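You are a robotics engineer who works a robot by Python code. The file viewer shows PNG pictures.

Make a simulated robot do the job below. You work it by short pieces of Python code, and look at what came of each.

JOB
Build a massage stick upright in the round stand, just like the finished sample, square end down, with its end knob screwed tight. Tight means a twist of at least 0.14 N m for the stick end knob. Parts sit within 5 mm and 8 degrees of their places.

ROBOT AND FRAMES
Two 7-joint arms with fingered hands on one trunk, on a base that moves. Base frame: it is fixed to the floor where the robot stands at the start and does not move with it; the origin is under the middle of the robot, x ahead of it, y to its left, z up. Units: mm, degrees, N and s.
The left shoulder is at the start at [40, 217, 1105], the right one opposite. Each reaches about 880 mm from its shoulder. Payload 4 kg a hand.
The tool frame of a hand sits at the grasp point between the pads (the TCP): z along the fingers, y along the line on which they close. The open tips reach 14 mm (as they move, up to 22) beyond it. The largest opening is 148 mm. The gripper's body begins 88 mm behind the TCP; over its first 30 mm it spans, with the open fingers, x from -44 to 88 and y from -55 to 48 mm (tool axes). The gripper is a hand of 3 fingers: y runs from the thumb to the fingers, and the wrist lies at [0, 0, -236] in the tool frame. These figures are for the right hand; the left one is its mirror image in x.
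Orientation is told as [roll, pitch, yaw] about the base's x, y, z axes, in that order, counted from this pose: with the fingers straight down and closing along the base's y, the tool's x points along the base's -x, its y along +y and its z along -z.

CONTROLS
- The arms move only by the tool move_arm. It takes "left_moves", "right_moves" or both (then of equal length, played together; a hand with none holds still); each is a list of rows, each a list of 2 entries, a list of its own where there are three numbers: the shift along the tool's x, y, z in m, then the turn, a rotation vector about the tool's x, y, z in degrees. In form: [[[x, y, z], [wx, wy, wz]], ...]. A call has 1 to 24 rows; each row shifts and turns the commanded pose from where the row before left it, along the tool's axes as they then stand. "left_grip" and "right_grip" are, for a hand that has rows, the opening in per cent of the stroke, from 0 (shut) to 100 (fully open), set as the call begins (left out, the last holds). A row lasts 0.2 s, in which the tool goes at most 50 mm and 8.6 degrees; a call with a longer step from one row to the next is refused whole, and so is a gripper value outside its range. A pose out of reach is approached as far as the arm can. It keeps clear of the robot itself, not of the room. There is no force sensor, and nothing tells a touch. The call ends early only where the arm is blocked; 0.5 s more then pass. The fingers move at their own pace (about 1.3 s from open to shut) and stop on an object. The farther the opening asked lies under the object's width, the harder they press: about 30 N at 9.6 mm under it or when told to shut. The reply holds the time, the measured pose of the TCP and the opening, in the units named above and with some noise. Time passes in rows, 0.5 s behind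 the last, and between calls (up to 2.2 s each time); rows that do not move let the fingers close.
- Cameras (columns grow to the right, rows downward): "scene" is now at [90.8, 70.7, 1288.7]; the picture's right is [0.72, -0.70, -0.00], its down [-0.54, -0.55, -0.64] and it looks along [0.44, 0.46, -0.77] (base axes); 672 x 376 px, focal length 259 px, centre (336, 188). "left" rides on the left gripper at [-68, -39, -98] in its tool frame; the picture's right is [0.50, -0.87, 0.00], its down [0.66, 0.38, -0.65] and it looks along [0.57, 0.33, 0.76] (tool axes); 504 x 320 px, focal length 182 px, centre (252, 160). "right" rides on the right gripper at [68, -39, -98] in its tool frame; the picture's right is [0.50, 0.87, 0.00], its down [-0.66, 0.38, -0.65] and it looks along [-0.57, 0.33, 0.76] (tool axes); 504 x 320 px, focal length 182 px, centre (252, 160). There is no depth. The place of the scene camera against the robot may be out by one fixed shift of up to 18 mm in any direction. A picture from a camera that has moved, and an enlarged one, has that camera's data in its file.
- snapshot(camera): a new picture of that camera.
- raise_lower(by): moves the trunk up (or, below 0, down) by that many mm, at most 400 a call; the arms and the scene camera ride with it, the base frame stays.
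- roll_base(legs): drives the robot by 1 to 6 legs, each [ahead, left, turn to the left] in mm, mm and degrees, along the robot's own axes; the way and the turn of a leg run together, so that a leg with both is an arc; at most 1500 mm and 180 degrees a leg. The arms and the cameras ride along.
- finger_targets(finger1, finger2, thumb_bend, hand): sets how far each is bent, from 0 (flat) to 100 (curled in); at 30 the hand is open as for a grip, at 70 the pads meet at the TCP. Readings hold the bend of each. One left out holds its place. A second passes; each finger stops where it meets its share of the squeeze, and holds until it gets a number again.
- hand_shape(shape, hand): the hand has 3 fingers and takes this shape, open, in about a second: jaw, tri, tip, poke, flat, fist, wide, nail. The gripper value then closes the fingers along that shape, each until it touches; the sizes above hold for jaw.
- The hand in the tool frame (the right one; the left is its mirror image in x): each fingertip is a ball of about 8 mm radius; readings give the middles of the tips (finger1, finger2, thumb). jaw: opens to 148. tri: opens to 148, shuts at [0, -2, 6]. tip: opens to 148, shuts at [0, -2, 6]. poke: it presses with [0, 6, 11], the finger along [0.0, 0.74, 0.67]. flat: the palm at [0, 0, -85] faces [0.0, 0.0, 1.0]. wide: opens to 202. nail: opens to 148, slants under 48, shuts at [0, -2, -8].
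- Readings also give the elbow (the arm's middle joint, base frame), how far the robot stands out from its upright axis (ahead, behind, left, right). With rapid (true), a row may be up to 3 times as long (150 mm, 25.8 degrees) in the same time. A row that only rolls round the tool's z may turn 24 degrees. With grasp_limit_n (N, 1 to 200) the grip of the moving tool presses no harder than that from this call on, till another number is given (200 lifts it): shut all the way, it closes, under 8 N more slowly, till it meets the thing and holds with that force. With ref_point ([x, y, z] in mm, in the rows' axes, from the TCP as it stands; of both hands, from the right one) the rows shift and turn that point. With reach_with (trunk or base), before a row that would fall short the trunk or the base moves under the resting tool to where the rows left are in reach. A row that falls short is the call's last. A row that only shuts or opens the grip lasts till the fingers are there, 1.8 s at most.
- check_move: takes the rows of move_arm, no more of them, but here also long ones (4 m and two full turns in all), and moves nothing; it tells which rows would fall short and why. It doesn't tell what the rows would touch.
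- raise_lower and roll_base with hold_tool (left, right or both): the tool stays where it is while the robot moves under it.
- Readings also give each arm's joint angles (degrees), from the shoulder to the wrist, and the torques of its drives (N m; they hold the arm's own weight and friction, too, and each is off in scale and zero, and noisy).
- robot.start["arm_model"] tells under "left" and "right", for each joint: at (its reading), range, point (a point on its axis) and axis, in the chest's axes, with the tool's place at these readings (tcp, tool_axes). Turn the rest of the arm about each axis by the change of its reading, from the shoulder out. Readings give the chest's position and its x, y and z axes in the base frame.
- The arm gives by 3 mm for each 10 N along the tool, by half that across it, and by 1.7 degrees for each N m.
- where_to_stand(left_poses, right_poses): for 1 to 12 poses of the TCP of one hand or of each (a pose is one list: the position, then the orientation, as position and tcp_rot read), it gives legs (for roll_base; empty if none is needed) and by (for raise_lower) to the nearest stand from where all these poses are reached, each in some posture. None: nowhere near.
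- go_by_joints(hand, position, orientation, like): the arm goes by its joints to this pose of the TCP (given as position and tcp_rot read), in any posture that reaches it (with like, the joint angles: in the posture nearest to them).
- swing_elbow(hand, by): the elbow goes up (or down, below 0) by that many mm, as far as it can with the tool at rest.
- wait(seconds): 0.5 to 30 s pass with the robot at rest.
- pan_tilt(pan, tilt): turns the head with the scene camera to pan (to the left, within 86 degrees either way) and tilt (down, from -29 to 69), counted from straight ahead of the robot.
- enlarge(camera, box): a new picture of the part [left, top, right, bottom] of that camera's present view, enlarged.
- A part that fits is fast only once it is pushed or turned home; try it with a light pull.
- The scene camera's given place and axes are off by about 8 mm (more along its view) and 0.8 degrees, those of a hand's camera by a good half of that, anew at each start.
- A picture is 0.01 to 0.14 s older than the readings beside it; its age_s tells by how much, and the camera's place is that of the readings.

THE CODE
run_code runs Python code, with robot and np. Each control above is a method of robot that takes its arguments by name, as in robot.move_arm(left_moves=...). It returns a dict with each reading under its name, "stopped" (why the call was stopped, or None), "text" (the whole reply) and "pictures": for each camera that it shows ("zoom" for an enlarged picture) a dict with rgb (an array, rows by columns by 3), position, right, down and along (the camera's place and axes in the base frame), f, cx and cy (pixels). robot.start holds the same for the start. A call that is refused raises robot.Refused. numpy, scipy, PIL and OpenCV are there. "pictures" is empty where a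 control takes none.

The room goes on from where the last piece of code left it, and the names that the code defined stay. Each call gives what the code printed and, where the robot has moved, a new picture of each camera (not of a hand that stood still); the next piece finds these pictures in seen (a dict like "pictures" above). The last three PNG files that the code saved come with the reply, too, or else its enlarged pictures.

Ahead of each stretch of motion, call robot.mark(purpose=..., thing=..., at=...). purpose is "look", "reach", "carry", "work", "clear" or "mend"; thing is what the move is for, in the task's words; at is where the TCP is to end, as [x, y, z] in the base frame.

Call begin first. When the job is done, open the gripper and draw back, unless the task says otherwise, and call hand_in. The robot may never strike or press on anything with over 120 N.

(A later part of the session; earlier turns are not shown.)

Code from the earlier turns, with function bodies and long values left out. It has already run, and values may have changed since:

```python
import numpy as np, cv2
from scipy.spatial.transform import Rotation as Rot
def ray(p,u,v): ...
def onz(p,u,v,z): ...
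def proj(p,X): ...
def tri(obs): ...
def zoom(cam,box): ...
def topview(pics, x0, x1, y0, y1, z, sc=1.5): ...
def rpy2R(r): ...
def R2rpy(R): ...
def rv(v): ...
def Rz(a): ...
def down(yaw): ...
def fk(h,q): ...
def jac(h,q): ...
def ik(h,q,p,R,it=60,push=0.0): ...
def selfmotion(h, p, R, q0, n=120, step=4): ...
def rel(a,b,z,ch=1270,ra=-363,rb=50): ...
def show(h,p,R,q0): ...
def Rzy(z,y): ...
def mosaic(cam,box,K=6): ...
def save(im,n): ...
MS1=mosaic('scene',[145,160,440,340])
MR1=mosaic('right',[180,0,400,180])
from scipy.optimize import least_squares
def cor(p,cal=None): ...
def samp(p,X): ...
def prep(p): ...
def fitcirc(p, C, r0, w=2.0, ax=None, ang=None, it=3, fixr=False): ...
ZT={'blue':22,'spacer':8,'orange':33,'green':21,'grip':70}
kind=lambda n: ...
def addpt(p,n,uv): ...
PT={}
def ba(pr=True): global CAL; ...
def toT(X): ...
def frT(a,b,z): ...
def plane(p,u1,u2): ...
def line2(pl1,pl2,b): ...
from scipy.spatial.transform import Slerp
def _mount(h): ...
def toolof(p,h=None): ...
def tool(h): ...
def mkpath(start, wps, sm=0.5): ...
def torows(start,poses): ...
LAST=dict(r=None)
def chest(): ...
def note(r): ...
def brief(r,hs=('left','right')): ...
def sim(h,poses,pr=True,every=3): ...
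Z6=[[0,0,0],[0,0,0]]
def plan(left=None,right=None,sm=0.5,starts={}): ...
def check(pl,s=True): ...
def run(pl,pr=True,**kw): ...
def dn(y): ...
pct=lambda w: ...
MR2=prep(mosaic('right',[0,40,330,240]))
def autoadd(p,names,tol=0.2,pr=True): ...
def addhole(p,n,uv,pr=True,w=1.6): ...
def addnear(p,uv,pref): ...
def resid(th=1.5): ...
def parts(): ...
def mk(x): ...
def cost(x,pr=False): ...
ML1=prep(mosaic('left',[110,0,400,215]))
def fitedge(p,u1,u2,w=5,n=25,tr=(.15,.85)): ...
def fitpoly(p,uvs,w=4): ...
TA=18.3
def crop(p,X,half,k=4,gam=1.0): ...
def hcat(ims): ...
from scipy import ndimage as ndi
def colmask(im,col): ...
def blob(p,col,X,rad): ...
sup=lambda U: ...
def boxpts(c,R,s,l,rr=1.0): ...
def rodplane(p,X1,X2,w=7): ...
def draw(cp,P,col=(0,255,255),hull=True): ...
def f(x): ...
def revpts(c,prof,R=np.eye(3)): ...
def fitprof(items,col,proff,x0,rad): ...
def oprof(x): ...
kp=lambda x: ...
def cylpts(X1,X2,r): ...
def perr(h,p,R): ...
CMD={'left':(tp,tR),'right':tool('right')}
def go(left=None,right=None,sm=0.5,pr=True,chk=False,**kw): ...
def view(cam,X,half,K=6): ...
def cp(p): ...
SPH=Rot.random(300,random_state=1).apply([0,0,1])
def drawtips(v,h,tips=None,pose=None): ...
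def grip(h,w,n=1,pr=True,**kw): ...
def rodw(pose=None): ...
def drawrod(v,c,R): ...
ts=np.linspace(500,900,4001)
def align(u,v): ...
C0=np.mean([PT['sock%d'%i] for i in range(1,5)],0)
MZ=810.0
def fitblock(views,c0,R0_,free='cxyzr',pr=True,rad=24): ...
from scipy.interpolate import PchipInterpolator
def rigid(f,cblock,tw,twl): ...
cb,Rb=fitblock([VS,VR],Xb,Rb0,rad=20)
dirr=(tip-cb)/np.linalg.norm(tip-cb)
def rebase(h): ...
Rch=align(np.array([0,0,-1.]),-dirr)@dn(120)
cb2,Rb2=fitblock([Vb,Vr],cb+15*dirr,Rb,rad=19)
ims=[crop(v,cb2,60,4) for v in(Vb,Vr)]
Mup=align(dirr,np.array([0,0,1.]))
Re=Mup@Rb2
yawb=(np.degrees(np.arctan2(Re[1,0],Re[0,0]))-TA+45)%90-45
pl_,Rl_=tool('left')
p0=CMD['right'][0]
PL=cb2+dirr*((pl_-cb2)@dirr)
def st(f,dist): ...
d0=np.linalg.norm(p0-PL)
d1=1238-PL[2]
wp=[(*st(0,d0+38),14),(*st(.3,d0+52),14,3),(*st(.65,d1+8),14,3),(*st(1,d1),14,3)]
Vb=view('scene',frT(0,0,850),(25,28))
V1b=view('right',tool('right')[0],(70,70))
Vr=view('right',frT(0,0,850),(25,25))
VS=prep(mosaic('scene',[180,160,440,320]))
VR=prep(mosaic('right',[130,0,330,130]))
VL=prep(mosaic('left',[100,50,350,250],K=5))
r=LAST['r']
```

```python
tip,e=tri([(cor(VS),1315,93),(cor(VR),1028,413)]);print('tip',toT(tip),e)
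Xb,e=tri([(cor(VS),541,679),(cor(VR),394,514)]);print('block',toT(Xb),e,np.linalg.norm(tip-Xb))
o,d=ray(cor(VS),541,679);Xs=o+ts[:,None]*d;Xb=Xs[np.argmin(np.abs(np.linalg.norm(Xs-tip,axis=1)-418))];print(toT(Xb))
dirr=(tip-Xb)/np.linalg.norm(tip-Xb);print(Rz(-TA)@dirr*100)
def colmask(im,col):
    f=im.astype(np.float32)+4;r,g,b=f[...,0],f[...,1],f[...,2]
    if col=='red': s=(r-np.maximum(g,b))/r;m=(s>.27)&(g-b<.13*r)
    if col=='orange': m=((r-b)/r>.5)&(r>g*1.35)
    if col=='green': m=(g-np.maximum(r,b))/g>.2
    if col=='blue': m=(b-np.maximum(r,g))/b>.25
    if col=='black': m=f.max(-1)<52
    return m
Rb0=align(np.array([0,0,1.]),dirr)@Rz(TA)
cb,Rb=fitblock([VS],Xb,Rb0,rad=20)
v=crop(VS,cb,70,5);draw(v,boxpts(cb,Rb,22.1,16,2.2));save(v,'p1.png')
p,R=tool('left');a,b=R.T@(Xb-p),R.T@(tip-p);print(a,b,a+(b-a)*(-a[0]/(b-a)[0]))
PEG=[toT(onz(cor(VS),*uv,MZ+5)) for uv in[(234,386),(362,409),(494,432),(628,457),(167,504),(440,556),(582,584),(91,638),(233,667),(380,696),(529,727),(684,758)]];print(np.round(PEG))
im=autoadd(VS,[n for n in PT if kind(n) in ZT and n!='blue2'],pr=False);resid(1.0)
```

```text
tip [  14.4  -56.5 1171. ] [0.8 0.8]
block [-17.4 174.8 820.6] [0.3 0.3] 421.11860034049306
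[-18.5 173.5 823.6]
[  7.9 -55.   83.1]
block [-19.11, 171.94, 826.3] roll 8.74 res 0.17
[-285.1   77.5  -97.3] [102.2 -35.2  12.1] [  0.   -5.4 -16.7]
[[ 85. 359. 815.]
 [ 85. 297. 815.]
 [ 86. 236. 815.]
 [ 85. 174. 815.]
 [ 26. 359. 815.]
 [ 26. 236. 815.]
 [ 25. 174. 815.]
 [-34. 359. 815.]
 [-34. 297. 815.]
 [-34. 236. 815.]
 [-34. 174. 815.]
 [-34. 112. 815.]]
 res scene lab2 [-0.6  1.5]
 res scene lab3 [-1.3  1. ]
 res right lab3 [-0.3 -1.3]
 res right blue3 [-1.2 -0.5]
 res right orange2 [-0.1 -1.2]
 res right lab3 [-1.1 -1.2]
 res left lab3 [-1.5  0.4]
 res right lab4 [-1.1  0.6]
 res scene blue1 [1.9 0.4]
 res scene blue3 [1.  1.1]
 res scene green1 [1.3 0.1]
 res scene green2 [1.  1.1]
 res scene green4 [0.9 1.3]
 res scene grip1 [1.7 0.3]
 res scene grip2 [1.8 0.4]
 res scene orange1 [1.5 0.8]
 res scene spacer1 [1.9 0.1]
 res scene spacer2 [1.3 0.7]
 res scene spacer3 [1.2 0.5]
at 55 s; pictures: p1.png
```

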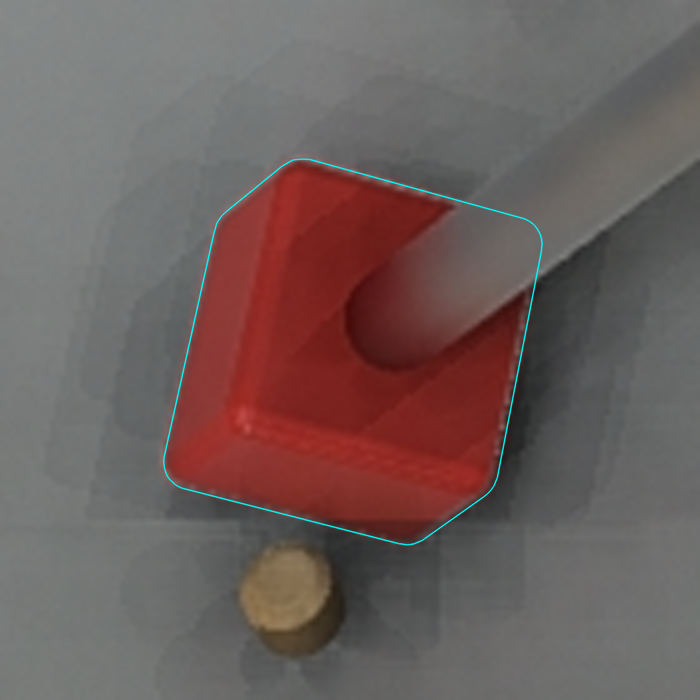

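```python
Rch=align(np.array([0,0,-1.]),-dirr)@dn(120)
robot.mark(purpose='mend',thing='massage stick rod',at=(tip-29*dirr).tolist())
r=go(right=[(tip+48*dirr,Rch,22,6),(tip+15*dirr,Rch,15)],right_grip=pct(30))
p,R=tool('right');V1=view('right',p,(70,70));v=cp(V1);draw(v,cylpts(tip,Xb,4));drawtips(v,'right')
print('tip in tool',R.T@(tip-p),'block',R.T@(Xb-p));save(v,'p1.png')
```

```text
t 58.0 stopped None chest z 1231.7
  right T [  14.9  -66.2 1182.8] rot [-13.7, -30.8, 142.2] w 30.3 q [103.  26. -78. 110. -84.  84.  21.] elbowT [ -65.  -454.3 1315. ]
     tips [[20.1, 11.6, 6.2], [-20.1, 11.8, 5.7], [-0.3, -22.4, 6.3]] tq [20.13, -1.86, 6.46, -1.32, 0.14, -0.45, 0.08]
   right err ([-1.28, -2.37, -0.77], [-0.32, 0.3, 0.15])
tip in tool [-1.5 -2.4 15.5] block [ -2.4  -5.7 433.5]
at 58 s; pictures: scene, right, p1.png
```

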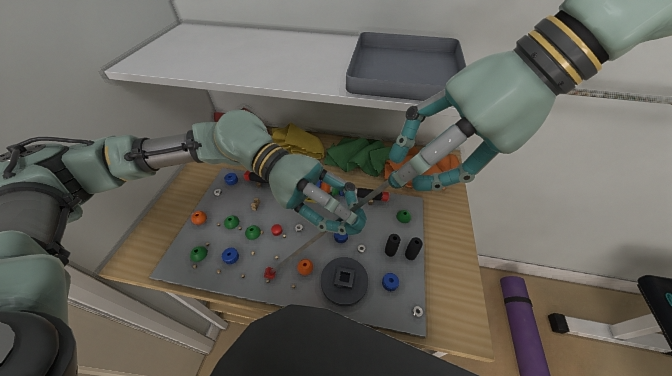

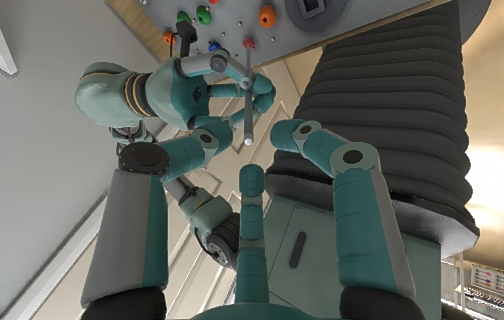

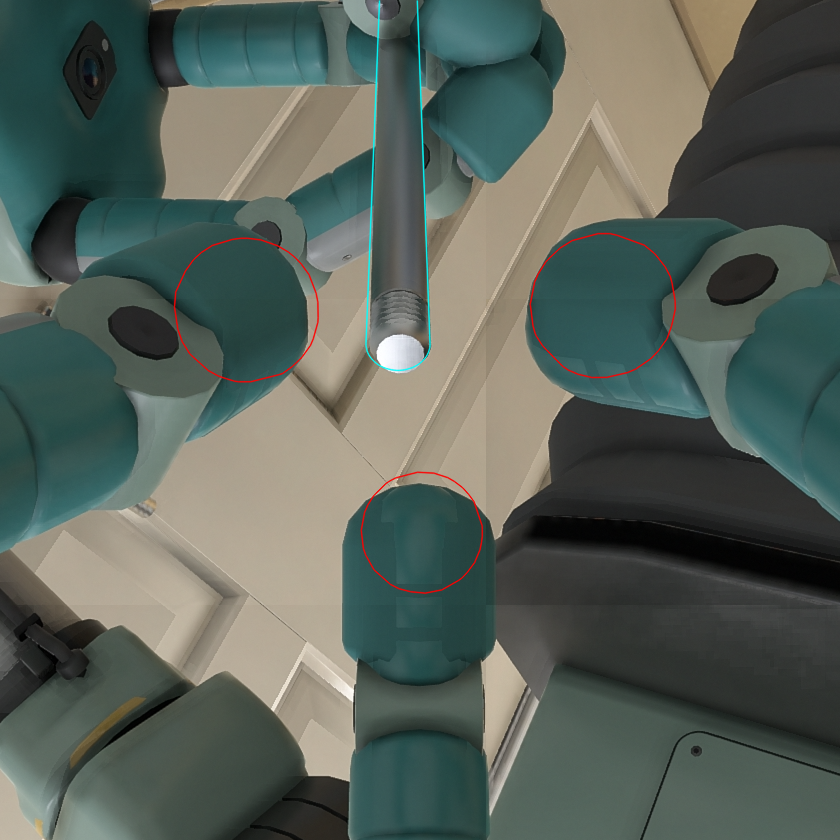

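```python
tip,e=tri([(cor(VS),1315,93),(cor(VR),1028,413),(cor(V1),400.5,353.5),(cor(V1),400.5,353.5)]);print(toT(tip),e)
dirr=(tip-Xb)/np.linalg.norm(tip-Xb);Rch=align(np.array([0,0,-1.]),-dirr)@dn(120)
rebase('right')
r=go(right=[(tip-29*dirr,Rch,14)],pr=False)
p,R=tool('right');print('rod in tool at z=6',R.T@(tip-35*dirr-p))
r=grip('right',1.5,n=3,grasp_limit_n=12)
p,R=tool('right');print('rod in tool at z=6',R.T@(tip-35*dirr-p))
V1=view('right',p,(70,70));v=cp(V1);draw(v,cylpts(tip,Xb,4));drawtips(v,'right');save(v,'p1.png')
```

```text
[  13.9  -56.6 1171.6] [0.6 1.2 0.4 0.4]
rod in tool at z=6 [1.3 1.4 6.3]
t 61.5 stopped None chest z 1231.7
  right T [  11.8  -40.7 1147.7] rot [-14.2, -30.9, 142.0] w 2.5 q [100.  23. -80. 113. -89.  79.  27.] elbowT [ -50.3 -436.8 1297. ]
     tips [[9.9, 6.2, 5.5], [-8.0, 4.2, 5.0], [0.3, -7.5, 6.3]] tq [20.64, -0.84, 7.19, -0.84, 0.28, -0.37, 0.01]
   err ([0.74, 1.5, 0.92], [0.21, 0.05, -0.25]) bend [68.0, 70.0, 70.0]
rod in tool at z=6 [1.2 1.5 6. ]
at 62 s; pictures: scene, right, p1.png
```

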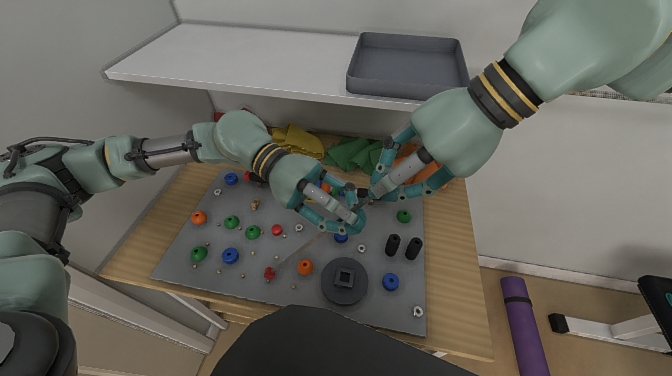

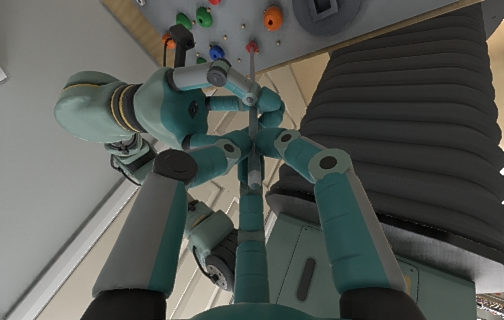

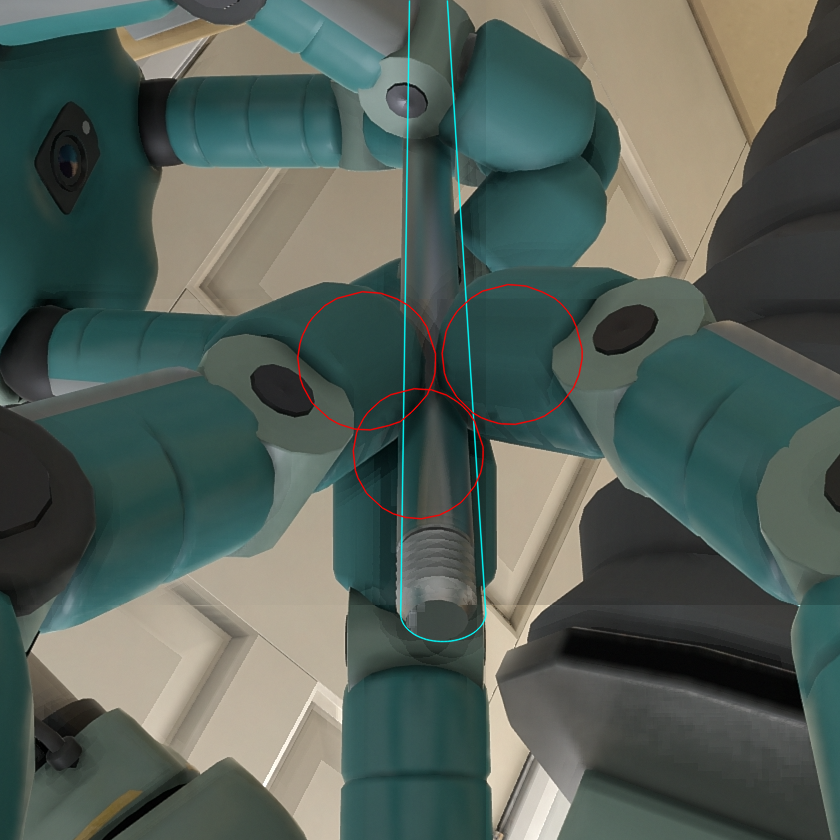

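```python
Mup=align(dirr,np.array([0,0,1.]));Re=Mup@align(Rb[:,2],dirr)@Rb
yawb=(np.degrees(np.arctan2(Re[1,0],Re[0,0]))-TA+45)%90-45;print('block yaw upright',yawb)
pl_,Rl_=CMD['left'];pm,Rm=tool('left')
a,b=Rm.T@(Xb-pm),Rm.T@(tip-pm);k=-a[0]/(b-a)[0];c0=a+(b-a)*k;s0=k*418;print(c0,s0)
p0,Rr0=CMD['right'];sR=(p0-Xb)@dirr;print(sR)
def state(f,F,s,c):
    M=Slerp([0,1],Rot.from_matrix([np.eye(3),Mup]))(np.clip(f,0,1)).as_matrix();d=M@dirr
    return (F+s*d-Rl_@c+(pl_-pm),Rl_),(F+sR*d,rv(-d*yawb*f)@M@Rr0)
kt=np.array([0,2,5,7,11,15,19,22,24.])
kf=[0,0,0,0,.03,.3,.66,.93,1];ks=[s0,s0-22,245,232,232,232,228,222,220]
kF=np.array([Xb]*4+[frT(-17,166,862),frT(-13,122,872),frT(-6,60,872),frT(-1,12,866),frT(0,0,861)])
kc=np.array([c0,[0,-4.5,-21],[0,-4.5,-21],c0,c0,[0,-4,-15.5],[0,-3,-16],[0,-1,-21],[0,-1,-25]])
I=[PchipInterpolator(kt,np.array(k_,float)) for k_ in(kf,kF,ks,kc)]
seq=[state(*[i(t) for i in I]) for t in np.arange(1,25.)]
pl={h:dict(start=CMD[h],poses=[s[i] for s in seq]) for i,h in enumerate(('left','right'))}
for v in pl.values(): v['rows']=torows(v['start'],v['poses']);print(np.round([np.linalg.norm(r_[0])*1000 for r_ in v['rows']]),np.round([np.linalg.norm(r_[1]) for r_ in v['rows']]))
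check(pl)
```

```text
block yaw upright 8.713426361169596
[  0.   -5.1 -16.9] 307.154333630591
389.4764695728354
[10. 11. 14. 15. 12.  9.  5.  5. 12. 14.  9.  7.  8.  8.  7.  5.  5.  5.  4.  6.  8.  7.  5.  5.] [0. 0. 0. 0. 0. 0. 0. 0. 0. 0. 0. 0. 0. 0. 0. 0. 0. 0. 0. 0. 0. 0. 0. 0.]
[ 0.  0.  0.  0.  0.  0.  0.  6. 13. 14. 10.  8. 11. 12. 10.  8.  8.  7.  7.  6.  5.  4.  3.  3.] [0. 0. 0. 0. 0. 0. 0. 0. 0. 0. 0. 1. 2. 3. 3. 3. 3. 3. 3. 3. 3. 2. 2. 1.]
rows 24
every row is in reach
left fingertips at the last pose, as now bent (base frame): [[342.0, 279.0, 1071.0], [343.0, 277.0, 1080.0], [350.0, 279.0, 1075.0]]
right fingertips at the last pose, as now bent (base frame): [[349.0, 296.0, 1245.0], [339.0, 311.0, 1246.0], [353.0, 313.0, 1245.0]]
left
   0 [  -7.8   -6.  1066.6] q [ 52.  63. -64. 120. -53.  59.  -2.] elb [ -64.  443. 1127.] wr [  81.  205. 1123.] e 0.0
   3 [ -11.2   14.8 1032.9] q [ 47.  65. -64. 118. -52.  61. -10.] elb [ -81.  453. 1121.] wr [  78.  226. 1089.] e 0.0
   6 [ -12.1   32.2 1013.5] q [ 44.  67. -64. 116. -51.  63. -16.] elb [ -92.  460. 1120.] wr [  77.  243. 1070.] e 0.0
   9 [ -11.4   29.7 1045. ] q [ 48.  68. -63. 119. -51.  63. -11.] elb [ -89.  463. 1132.] wr [  77.  241. 1101.] e 0.0
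   12 [ -10.4   23.4 1068.6] q [ 50.  68. -62. 120. -50.  63.  -7.] elb [ -84.  461. 1139.] wr [  78.  234. 1125.] e 0.0
   15 [  -9.8   13.5 1085.8] q [ 53.  67. -62. 121. -51.  61.  -2.] elb [ -76.  457. 1142.] wr [  79.  224. 1142.] e 0.0
   18 [  -9.     1.4 1092.6] q [ 55.  65. -62. 122. -52.  60.   1.] elb [ -67.  450. 1140.] wr [  80.  212. 1149.] e 0.0
   21 [  -9.1  -16.  1083.7] q [ 55.  62. -64. 122. -53.  57.   3.] elb [ -57.  439. 1131.] wr [  80.  195. 1140.] e 0.0
   23 [ -10.9  -22.6 1076. ] q [ 54.  61. -64. 122. -54.  56.   3.] elb [ -54.  435. 1126.] wr [  78.  188. 1132.] e 0.0
right
   0 [  11.7  -40.6 1147.5] q [ 99.  22. -81. 111. -88.  79.  26.] elb [ -48. -434. 1294.] wr [  30. -170. 1344.] e 0.0
   3 [  11.7  -40.6 1147.5] q [ 99.  22. -81. 111. -88.  79.  26.] elb [ -48. -434. 1294.] wr [  30. -170. 1344.] e 0.0
   6 [  11.7  -40.6 1147.5] q [ 99.  22. -81. 111. -88.  79.  26.] elb [ -48. -434. 1294.] wr [  30. -170. 1344.] e 0.0
   9 [  12.2  -41.8 1179.9] q [103.  22. -79. 109. -86.  82.  24.] elb [ -50. -430. 1316.] wr [  30. -169. 1377.] e 0.0
   12 [  11.2  -39.5 1208.8] q [108.  19. -79. 105. -84.  88.  24.] elb [ -52. -413. 1349.] wr [  27. -153. 1415.] e 0.0
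   15 [   7.8  -29.  1236.1] q [116.  13. -81.  99. -84.  95.  24.] elb [ -57. -374. 1397.] wr [  19. -112. 1456.] e 0.0
   18 [   4.8  -16.7 1253.7] q [124.   6. -85.  92. -84. 103.  22.] elb [ -67. -327. 1437.] wr [  11.  -63. 1485.] e 0.0
   21 [   1.2   -3.9 1255.1] q [129.  -1. -89.  87. -86. 109.  21.] elb [ -78. -279. 1462.] wr [   2.  -13. 1491.] e 0.0
   23 [   0.     0.  1250.5] q [130.  -3. -90.  86. -86. 110.  21.] elb [ -80. -267. 1464.] wr [  -0.    0. 1486.] e 0.0
at 62 s; pictures: scene
```

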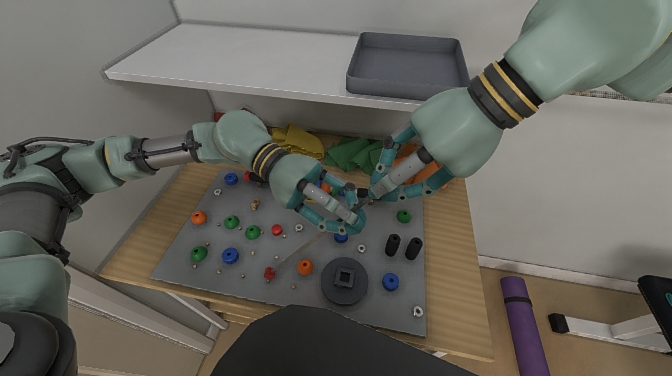

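```python
def sub(pl,i,j): return {h:dict(rows=v['rows'][i:j],poses=v['poses'][i:j]) for h,v in pl.items()}
robot.mark(purpose='carry',thing='massage stick rod',at=pl['right']['poses'][-1][0].tolist())
PLN=pl
r=run(sub(PLN,0,11))
for h in PLN: CMD[h]=PLN[h]['poses'][10]
V1b=view('right',tool('right')[0],(70,70));Vb=view('scene',kF[4],(25,25))
w=cp(Vb);draw(w,boxpts(kF[4],Rb,22.1,16,2.2))
save(hcat([V1['rgb'][250:,250:600],V1b['rgb'][250:,250:600],w]),'p1.png');print(V1['cx'],V1['cy'],V1b['cx'],V1b['cy'])
```

```text
t 64.2 stopped None chest z 1231.7
  left T [ -12.4   28.6 1053.2] rot [4.4, 76.0, 89.9] w 1.9 q [ 48.  68. -62. 120. -51.  62.  -8.] elbowT [ -89.3  466.6 1137.5]
     tips [[-3.3, 1.2, 4.7], [4.7, 0.3, 4.8], [-0.6, -7.2, 4.4]] tq [10.06, 8.25, 6.57, 2.17, 0.78, 0.3, -0.02]
  right T [  11.9  -42.  1189.9] rot [-13.8, -30.4, 141.8] w 2.8 q [104.  22. -78. 109. -85.  83.  25.] elbowT [ -54.1 -430.5 1323.9]
     tips [[9.8, 4.8, 5.3], [-8.0, 4.2, 5.0], [0.3, -7.5, 6.3]] tq [21.51, -1.17, 6.98, -2.76, 0.23, -0.21, -0.07]
   left err [-1.   0.4 -1.2] [0.2, 0.26, -0.04]
   right err [ 0.3  1.2 -0.7] [0.3, 0.03, -0.03]
420.0 462.0 420.0 462.0
at 64 s; pictures: scene, right, left, p1.png
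```

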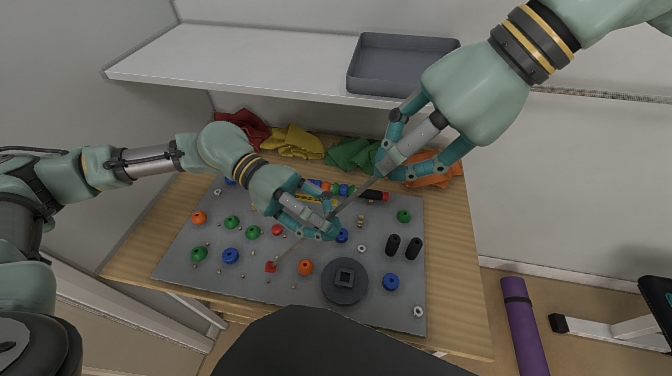

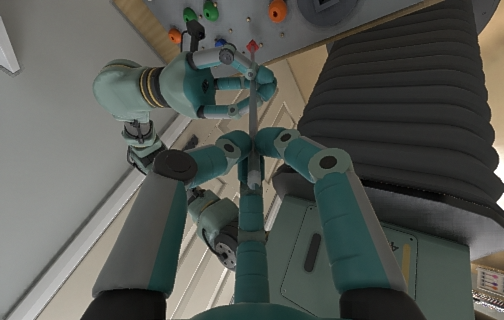

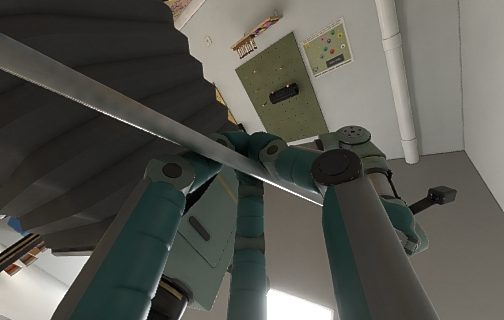

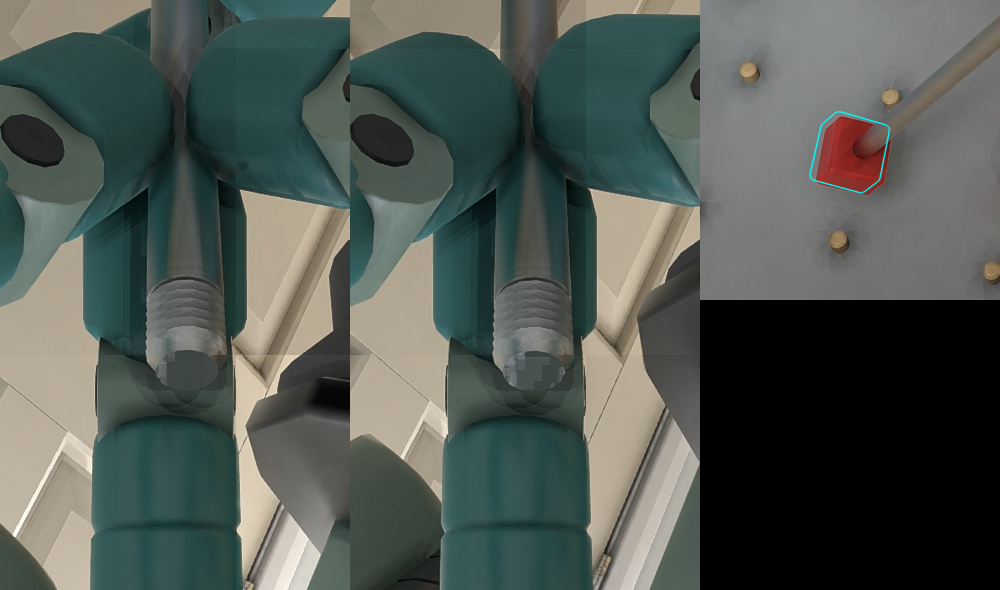

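```python
r=run(sub(PLN,11,24))
for h in PLN: CMD[h]=PLN[h]['poses'][-1]
Vb=view('scene',frT(0,0,850),(25,28));V1b=view('right',tool('right')[0],(70,70));Vr=view('right',frT(0,0,850),(25,25))
save(hcat([crop(Vb,(150,168),140,2),V1b['rgb'][200:,250:600],crop(Vr,(150,150),140,2)]),'p1.png')
```

```text
t 67.4 stopped None chest z 1232.4
  left T [ -11.4  -23.1 1076. ] rot [4.2, 76.0, 89.7] w 2.6 q [ 54.  61. -64. 123. -56.  55.   6.] elbowT [ -55.   438.2 1127.3]
     tips [[-1.8, 1.6, 4.6], [4.7, 0.3, 4.8], [-0.4, -5.8, 2.2]] tq [11.14, 5.46, 6.12, 2.33, 0.47, -0.16, 0.04]
  right T [   1.2   -0.2 1251.8] rot [-0.4, -0.2, 129.5] w 3.0 q [130.  -2. -89.  88. -86. 110.  22.] elbowT [ -82.6 -272.2 1466.1]
     tips [[8.8, 4.9, 6.9], [-7.7, 4.1, 4.6], [0.3, -7.5, 6.3]] tq [18.47, 3.81, 5.37, -5.32, -0.01, 0.22, -0.05]
   left err [-0.8 -0.2  0.4] [-0.01, 0.14, 0.02]
   right err [ 1.2 -0.1 -0.3] [0.36, -0.09, -0.15]
at 67 s; pictures: scene, right, left, p1.png
```

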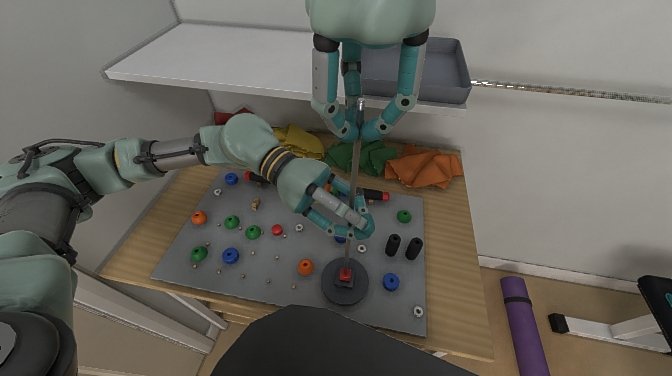

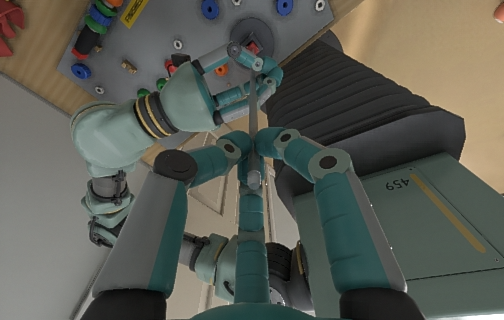

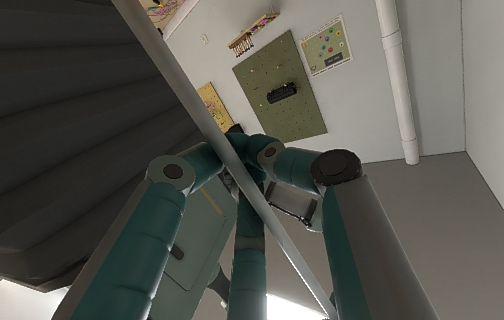

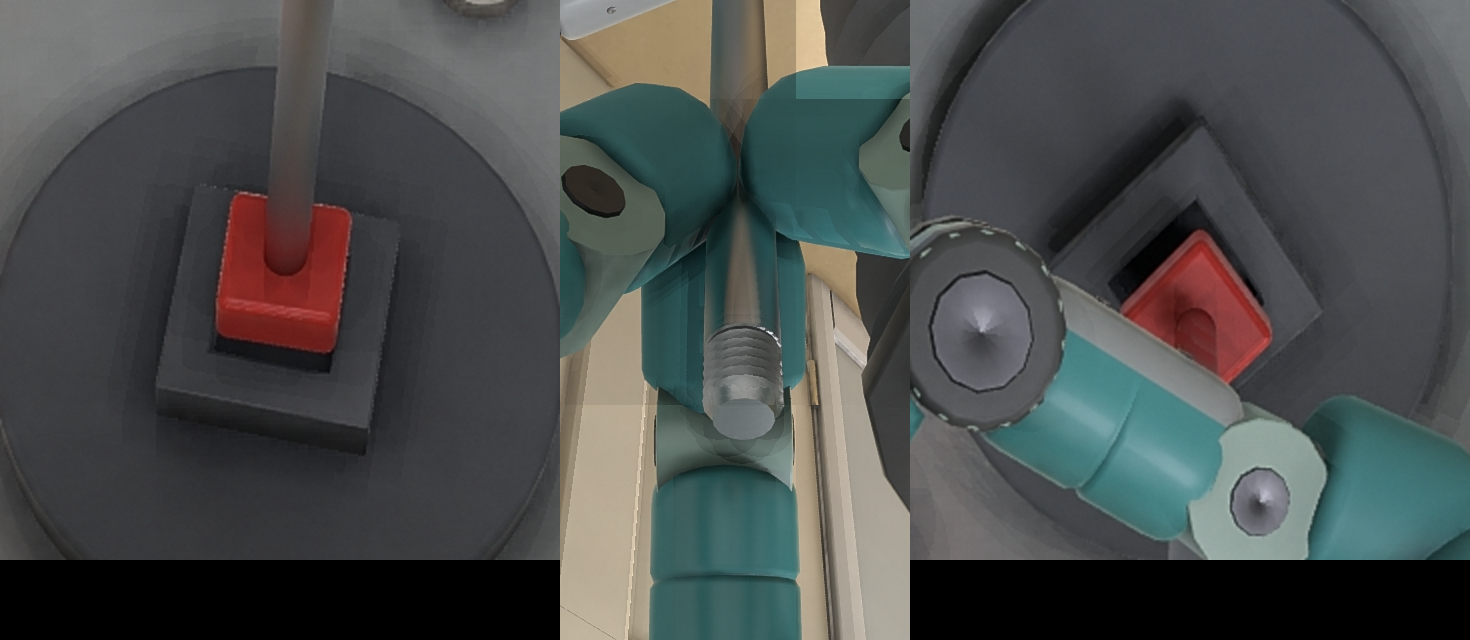

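```python
def boxres(p,c,R,w=3):
    # edge residuals of the block's outline by colour
    pass
def redscore(p):
    r,g,b=[x+4 for x in p['f32']];return (r-np.maximum(g,b))/r
def outline_pts(p,col='red',th=.27):
    s=redscore(p);m=(s>th).astype(np.uint8);m=ndi.binary_opening(m).astype(np.uint8)
    lab,n=ndi.label(m);k=np.argmax(np.bincount(lab.ravel())[1:])+1
    big=cv2.resize(np.where(ndi.binary_dilation(lab==k,iterations=3),s,0).astype(np.float32),None,fx=4,fy=4,interpolation=cv2.INTER_LINEAR)
    cs,_=cv2.findContours((big>th).astype(np.uint8),cv2.RETR_EXTERNAL,cv2.CHAIN_APPROX_NONE)
    return (max(cs,key=len)[::4,0]+.5)/4
def sdist(U,pts):
    return (pts@DIRS2.T-(U@DIRS2.T).max(0)).max(1)
DIRS2=np.c_[np.cos(np.arange(360)*np.pi/180),np.sin(np.arange(360)*np.pi/180)]
SP2=SPH[:120]
def boxp(c,R,s=22.1,l=16,rr=2.0):
    K=np.array([[i,j,k] for i in(-1,1) for j in(-1,1) for k in(-1,1)])*(np.array([s,s,l])/2-rr)
    return ((K[:,None,:]+rr*SP2[None]).reshape(-1,3))@R.T+c
def fitblock2(views,z0,zs=1.0):
    vs=[(cor(p),outline_pts(p)) for p in views]
    def f(x):
        P=boxp(frT(*x[:3]),Rz(TA+x[3]),x[4])
        return np.r_[np.concatenate([sdist(proj(q,P),pts) for q,pts in vs]),(x[2]-z0)/zs,(x[4]-22.1)*3]
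    s=least_squares(f,[0,0,z0,0,22.1],loss='cauchy',f_scale=.5)
    print('block',np.round(s.x,2).tolist(),'res',np.median(np.abs(s.fun)).round(2));return s.x
x=fitblock2([Vb,Vr],862.5);fitblock2([Vb],862.5,.2);fitblock2([Vr],862.5,.2)
ims=[crop(v,frT(0,0,850),80,5,.7) for v in(Vb,Vr)]
for v in ims:
    draw(v,boxp(frT(*x[:3]),Rz(TA+x[3])));draw(v,np.array([PT['sock%d'%i] for i in range(1,5)]),(255,255,0))
    draw(v,np.array([frT(i*19.2,j*19.2,C0[2]) for i in(-1,1) for j in(-1,1)]),(255,255,0))
save(hcat(ims),'p1.png')
```

```text
block [-3.22, 0.05, 862.94, 2.24, 22.37] res 0.33
block [-3.06, 0.09, 862.5, 1.86, 22.36] res 0.15
block [-3.53, 3.13, 862.5, 1.4, 22.69] res 0.48
at 67 s; pictures: p1.png
```

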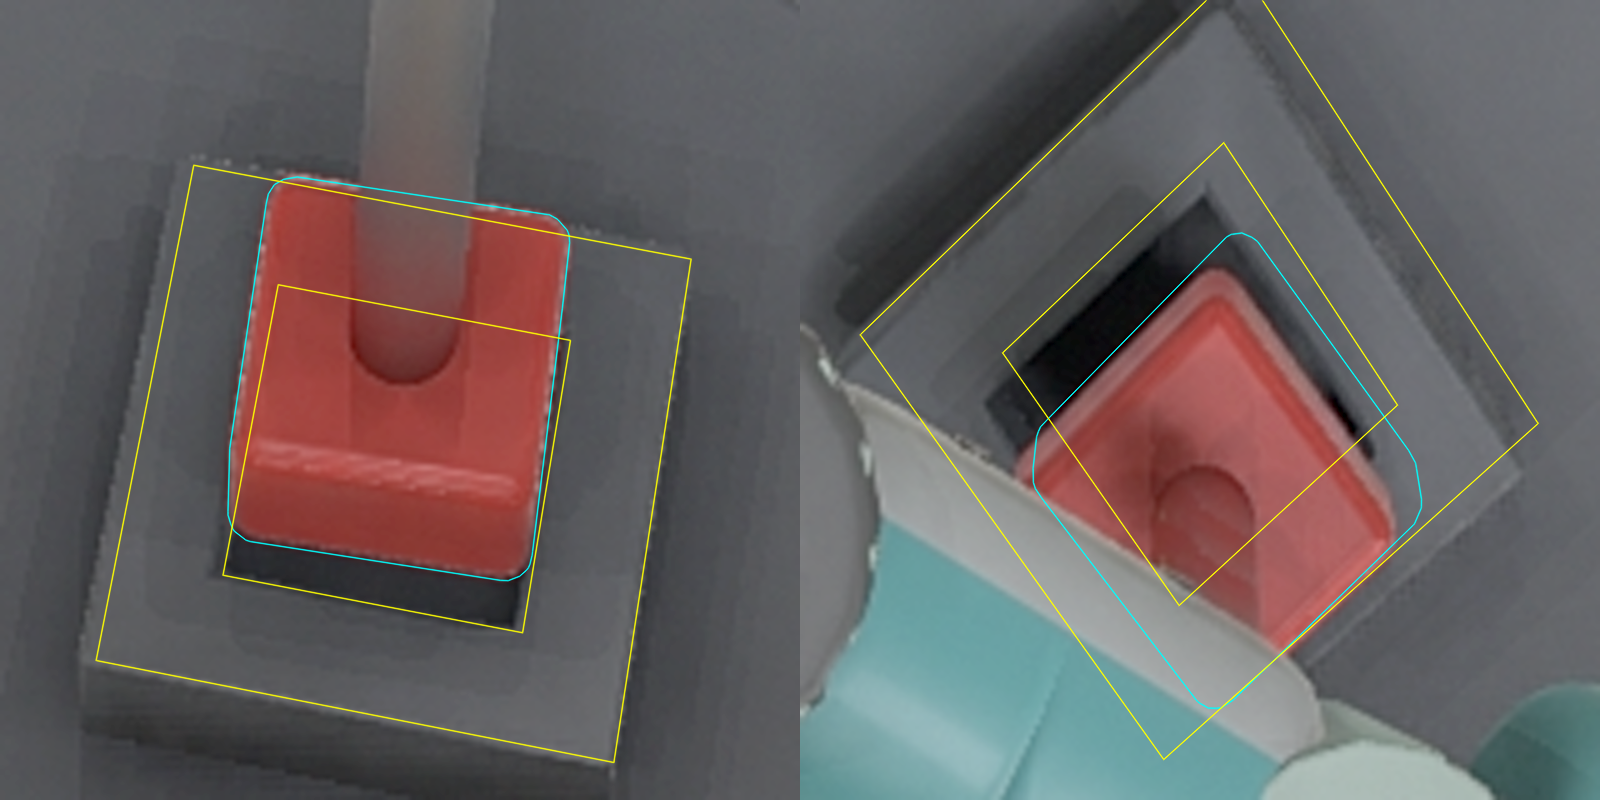

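```python
print([robot.snapshot(camera='right')['pictures']['right'].get('age_s') for i in range(3)])
def settle(s=0.5,hs=('left','right')):
    r=note(robot.wait(seconds=s));print('t',r['t'],[(h,perr(h,*CMD[h])) for h in hs]);return r
settle(1.0)
def lookblock(z0):
    global Vb,Vr
    Vb=view('scene',frT(0,0,850),(25,28));Vr=view('right',frT(0,0,850),(25,25))
    x=fitblock2([Vb],z0,.2);x2=fitblock2([Vr],z0,.2)
    ims=[crop(v,frT(0,0,848),80,5,.7) for v in(Vb,Vr)]
    for v in ims:
        draw(v,boxp(frT(*x[:3]),Rz(TA+x[3])));draw(v,np.array([PT['sock%d'%i] for i in range(1,5)]),(255,255,0))
        draw(v,np.array([frT(i*19.2,j*19.2,C0[2]) for i in(-1,1) for j in(-1,1)]),(255,255,0))
    save(hcat(ims),'p1.png');return x
x=lookblock(862.5)
```

```text
[0.049, 0.049, 0.049]
t 68.4 [('left', ([-0.68, -0.09, 0.61], [0.03, 0.09, 0.04])), ('right', ([1.1, 0.05, -0.4], [0.32, -0.19, -0.08]))]
block [-1.62, -0.68, 862.5, 1.88, 22.34] res 0.16
block [-2.2, 2.26, 862.5, 0.51, 22.59] res 0.38
at 68 s; pictures: scene, p1.png
```

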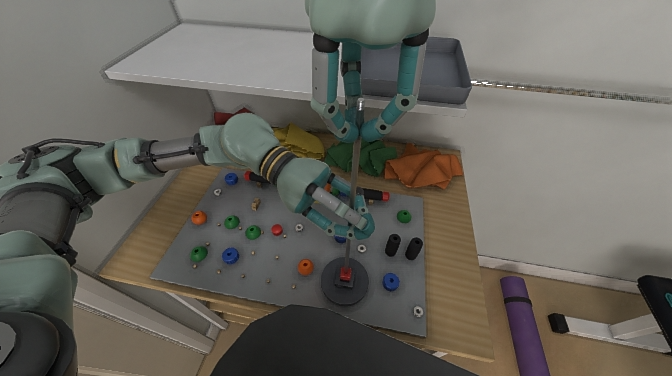

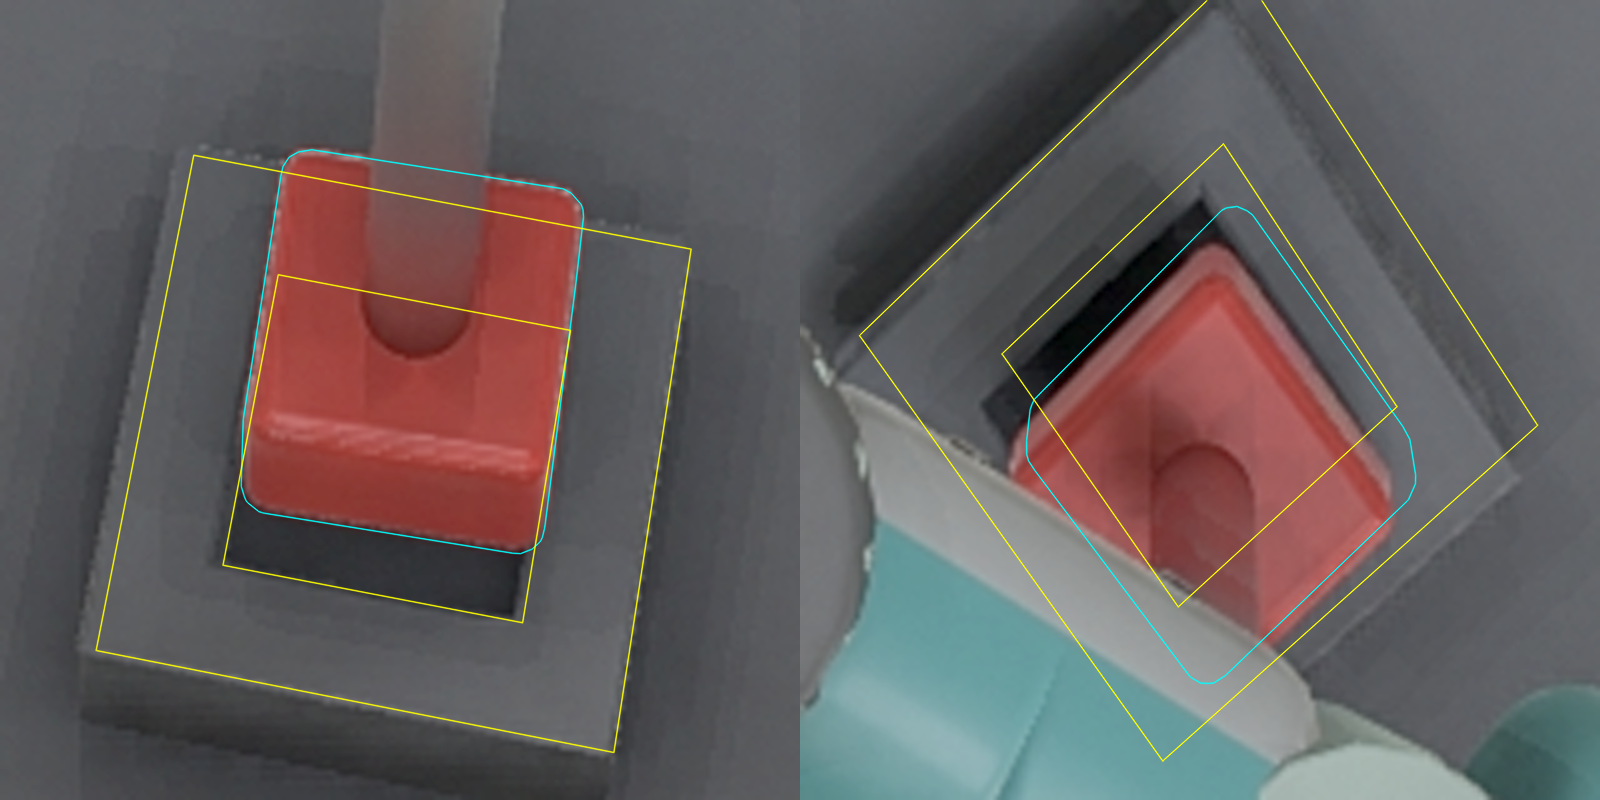

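```python
def sq(h,z,da=0,db=0): return np.array([frT(da+i*h,db+j*h,z) for i,j in((1,1),(1,-1),(-1,-1),(-1,1))])
for p in(MS1,MR1,ML1,MR2):
    q=cor(p);f_=fitpoly(p,proj(q,sq(19.3,C0[2])),w=4);print(p['cam'],np.round([toT(onz(q,*u,C0[2]))[:2] for u in f_],1).tolist())
def holeoff(p,names):
    q=cor(p);D=[]
    for n in names:
        u=proj(q,PT[n])
        if not(15<u[0]<p['rgb'].shape[1]-15 and 15<u[1]<p['rgb'].shape[0]-15): continue
        C,r_,e=fitcirc(q,PT[n],4.5,w=2.5,it=4)
        if e<.2 and abs(r_-4.5)<.3: D.append((Rz(-TA)@(C-PT[n]))[:2])
    return np.array(D)
def looks(z0,pic=True):
    global Vb
    Vb=prep(mosaic('scene',[295,238,403,298]))
    D=holeoff(Vb,['orange1','blue1','spacer2']);off=D.mean(0)
    x=fitblock2([crop(Vb,frT(0,0,z0),75,1)],z0,.1);x[:2]-=off
    print('  offs',np.round(D,2).tolist(),'-> rel socket',np.round(x[:4],2).tolist())
    if pic:
        v=crop(Vb,frT(0,0,848),80,5,.7);draw(v,boxp(frT(*(x[:3]+np.r_[off,0])),Rz(TA+x[3])));draw(v,sq(11.2,C0[2],*off),(255,255,0));draw(v,sq(19.3,C0[2],*off),(255,255,0));save(v,'p1.png')
    return x
x=looks(862.5)
```

```text
scene [[20.0, 19.8], [19.9, -20.0], [-19.7, -19.9], [-19.7, 19.9]]
right [[19.9, 20.0], [19.8, -19.7], [-19.9, -19.3], [-19.9, 20.0]]
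left [[19.6, 20.1], [19.7, -19.7], [-19.9, -19.6], [-19.7, 19.6]]
right [[19.8, 19.5], [19.8, -19.9], [-19.4, -20.0], [-19.3, 19.5]]
block [-1.58, -0.69, 862.5, 2.3, 22.32] res 0.15
  offs [[0.3, 0.72], [0.08, 0.77], [0.12, 0.68]] -> rel socket [-1.75, -1.42, 862.5, 2.3]
at 68 s; pictures: p1.png
```

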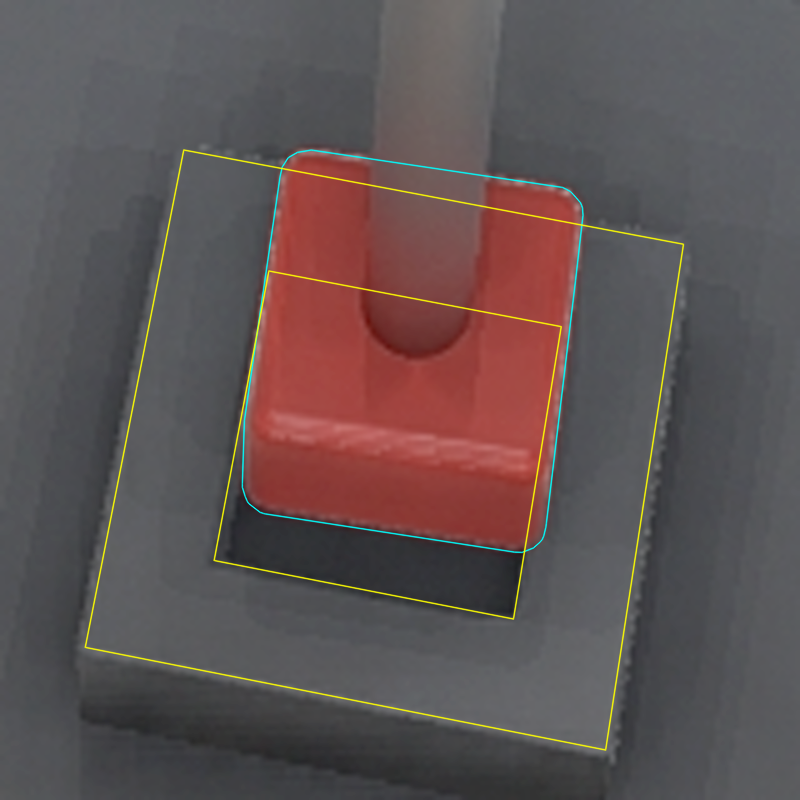

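```python
def nudge(h,da=0,db=0,dz=0,dyaw=0,v=5,hold=0,**kw):
    p,R=CMD[h];w=[(p+Rz(TA)@[da,db,dz],Rz(dyaw)@R,v,4)]
    pl=plan(**{h:w},sm=.4,starts=CMD);pl[h]['rows']+=[Z6]*hold
    r=run(pl,pr=False,**kw);CMD[h]=pl[h]['poses'][-1];print('t',r['t'],r['stopped'],'w',r[h+'_grip_width'],'err',perr(h,*CMD[h]),'tq',r[h+'_joint torques']);return r
r=nudge('right',2.1,1.2,-12,-2.1,v=3,hold=4)
zb=tool('right')[0][2]-389.2;x=looks(zb)
```

```text
t 71.1 None w 2.4 err ([1.53, 1.27, 0.9], [0.14, -0.44, -0.22]) tq [18.22, 4.49, 5.85, -4.87, 0.06, 0.02, -0.01]
block [-0.41, 0.81, 850.17, 0.04, 22.48] res 0.19
  offs [[0.28, 0.73], [0.06, 0.77], [0.11, 0.68]] -> rel socket [-0.56, 0.08, 850.17, 0.04]
at 71 s; pictures: scene, right, p1.png
```

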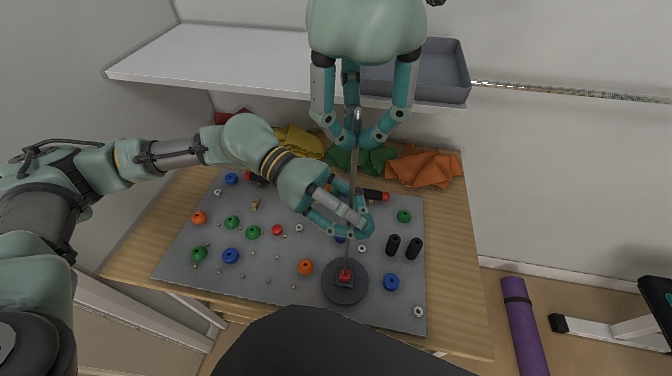

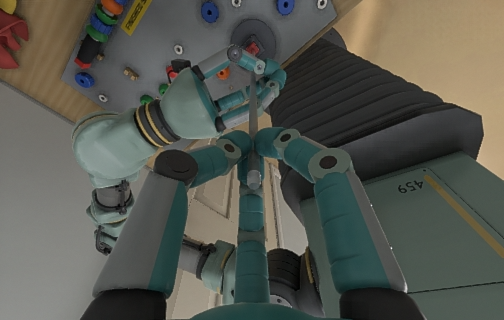

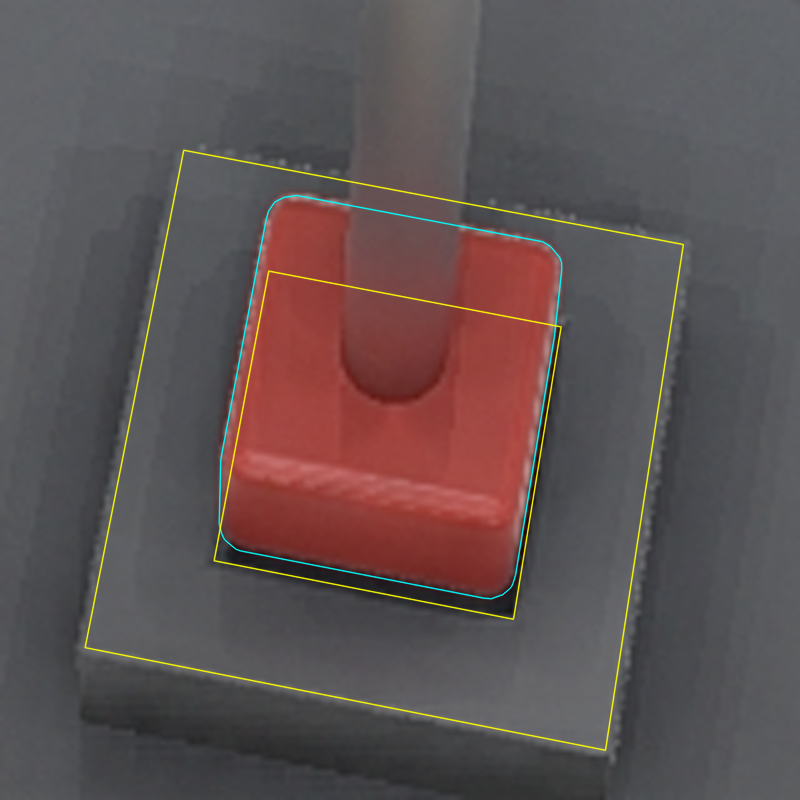

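```python
robot.mark(purpose='work',thing='massage stick rod in the round stand',at=frT(0,0,1221).tolist())
r=nudge('right',0.3,0,-7,0,v=1.5,hold=0)
zb=tool('right')[0][2]-389.2;x=looks(zb)
V1c=view('right',tool('right')[0],(70,70));save(hcat([V1b['rgb'][250:,250:600],V1c['rgb'][250:,250:600]]),'p2.png');print(r['right_fingertips'])
```

```text
t 73.2 None w 3.0 err ([1.96, 0.58, 5.36], [0.35, -0.56, -0.28]) tq [14.6, 1.81, 3.49, -2.59, 0.0, -0.01, 0.02]
block [1.22, 2.87, 847.64, -0.02, 22.45] res 0.19
  offs [[0.22, 0.67], [-0.15, 0.45], [0.02, 0.68]] -> rel socket [1.19, 2.27, 847.64, -0.02]
[[8.8, 4.9, 6.9], [-6.9, 4.7, 5.1], [0.3, -7.5, 6.3]]
at 73 s; pictures: scene, p1.png, p2.png
```

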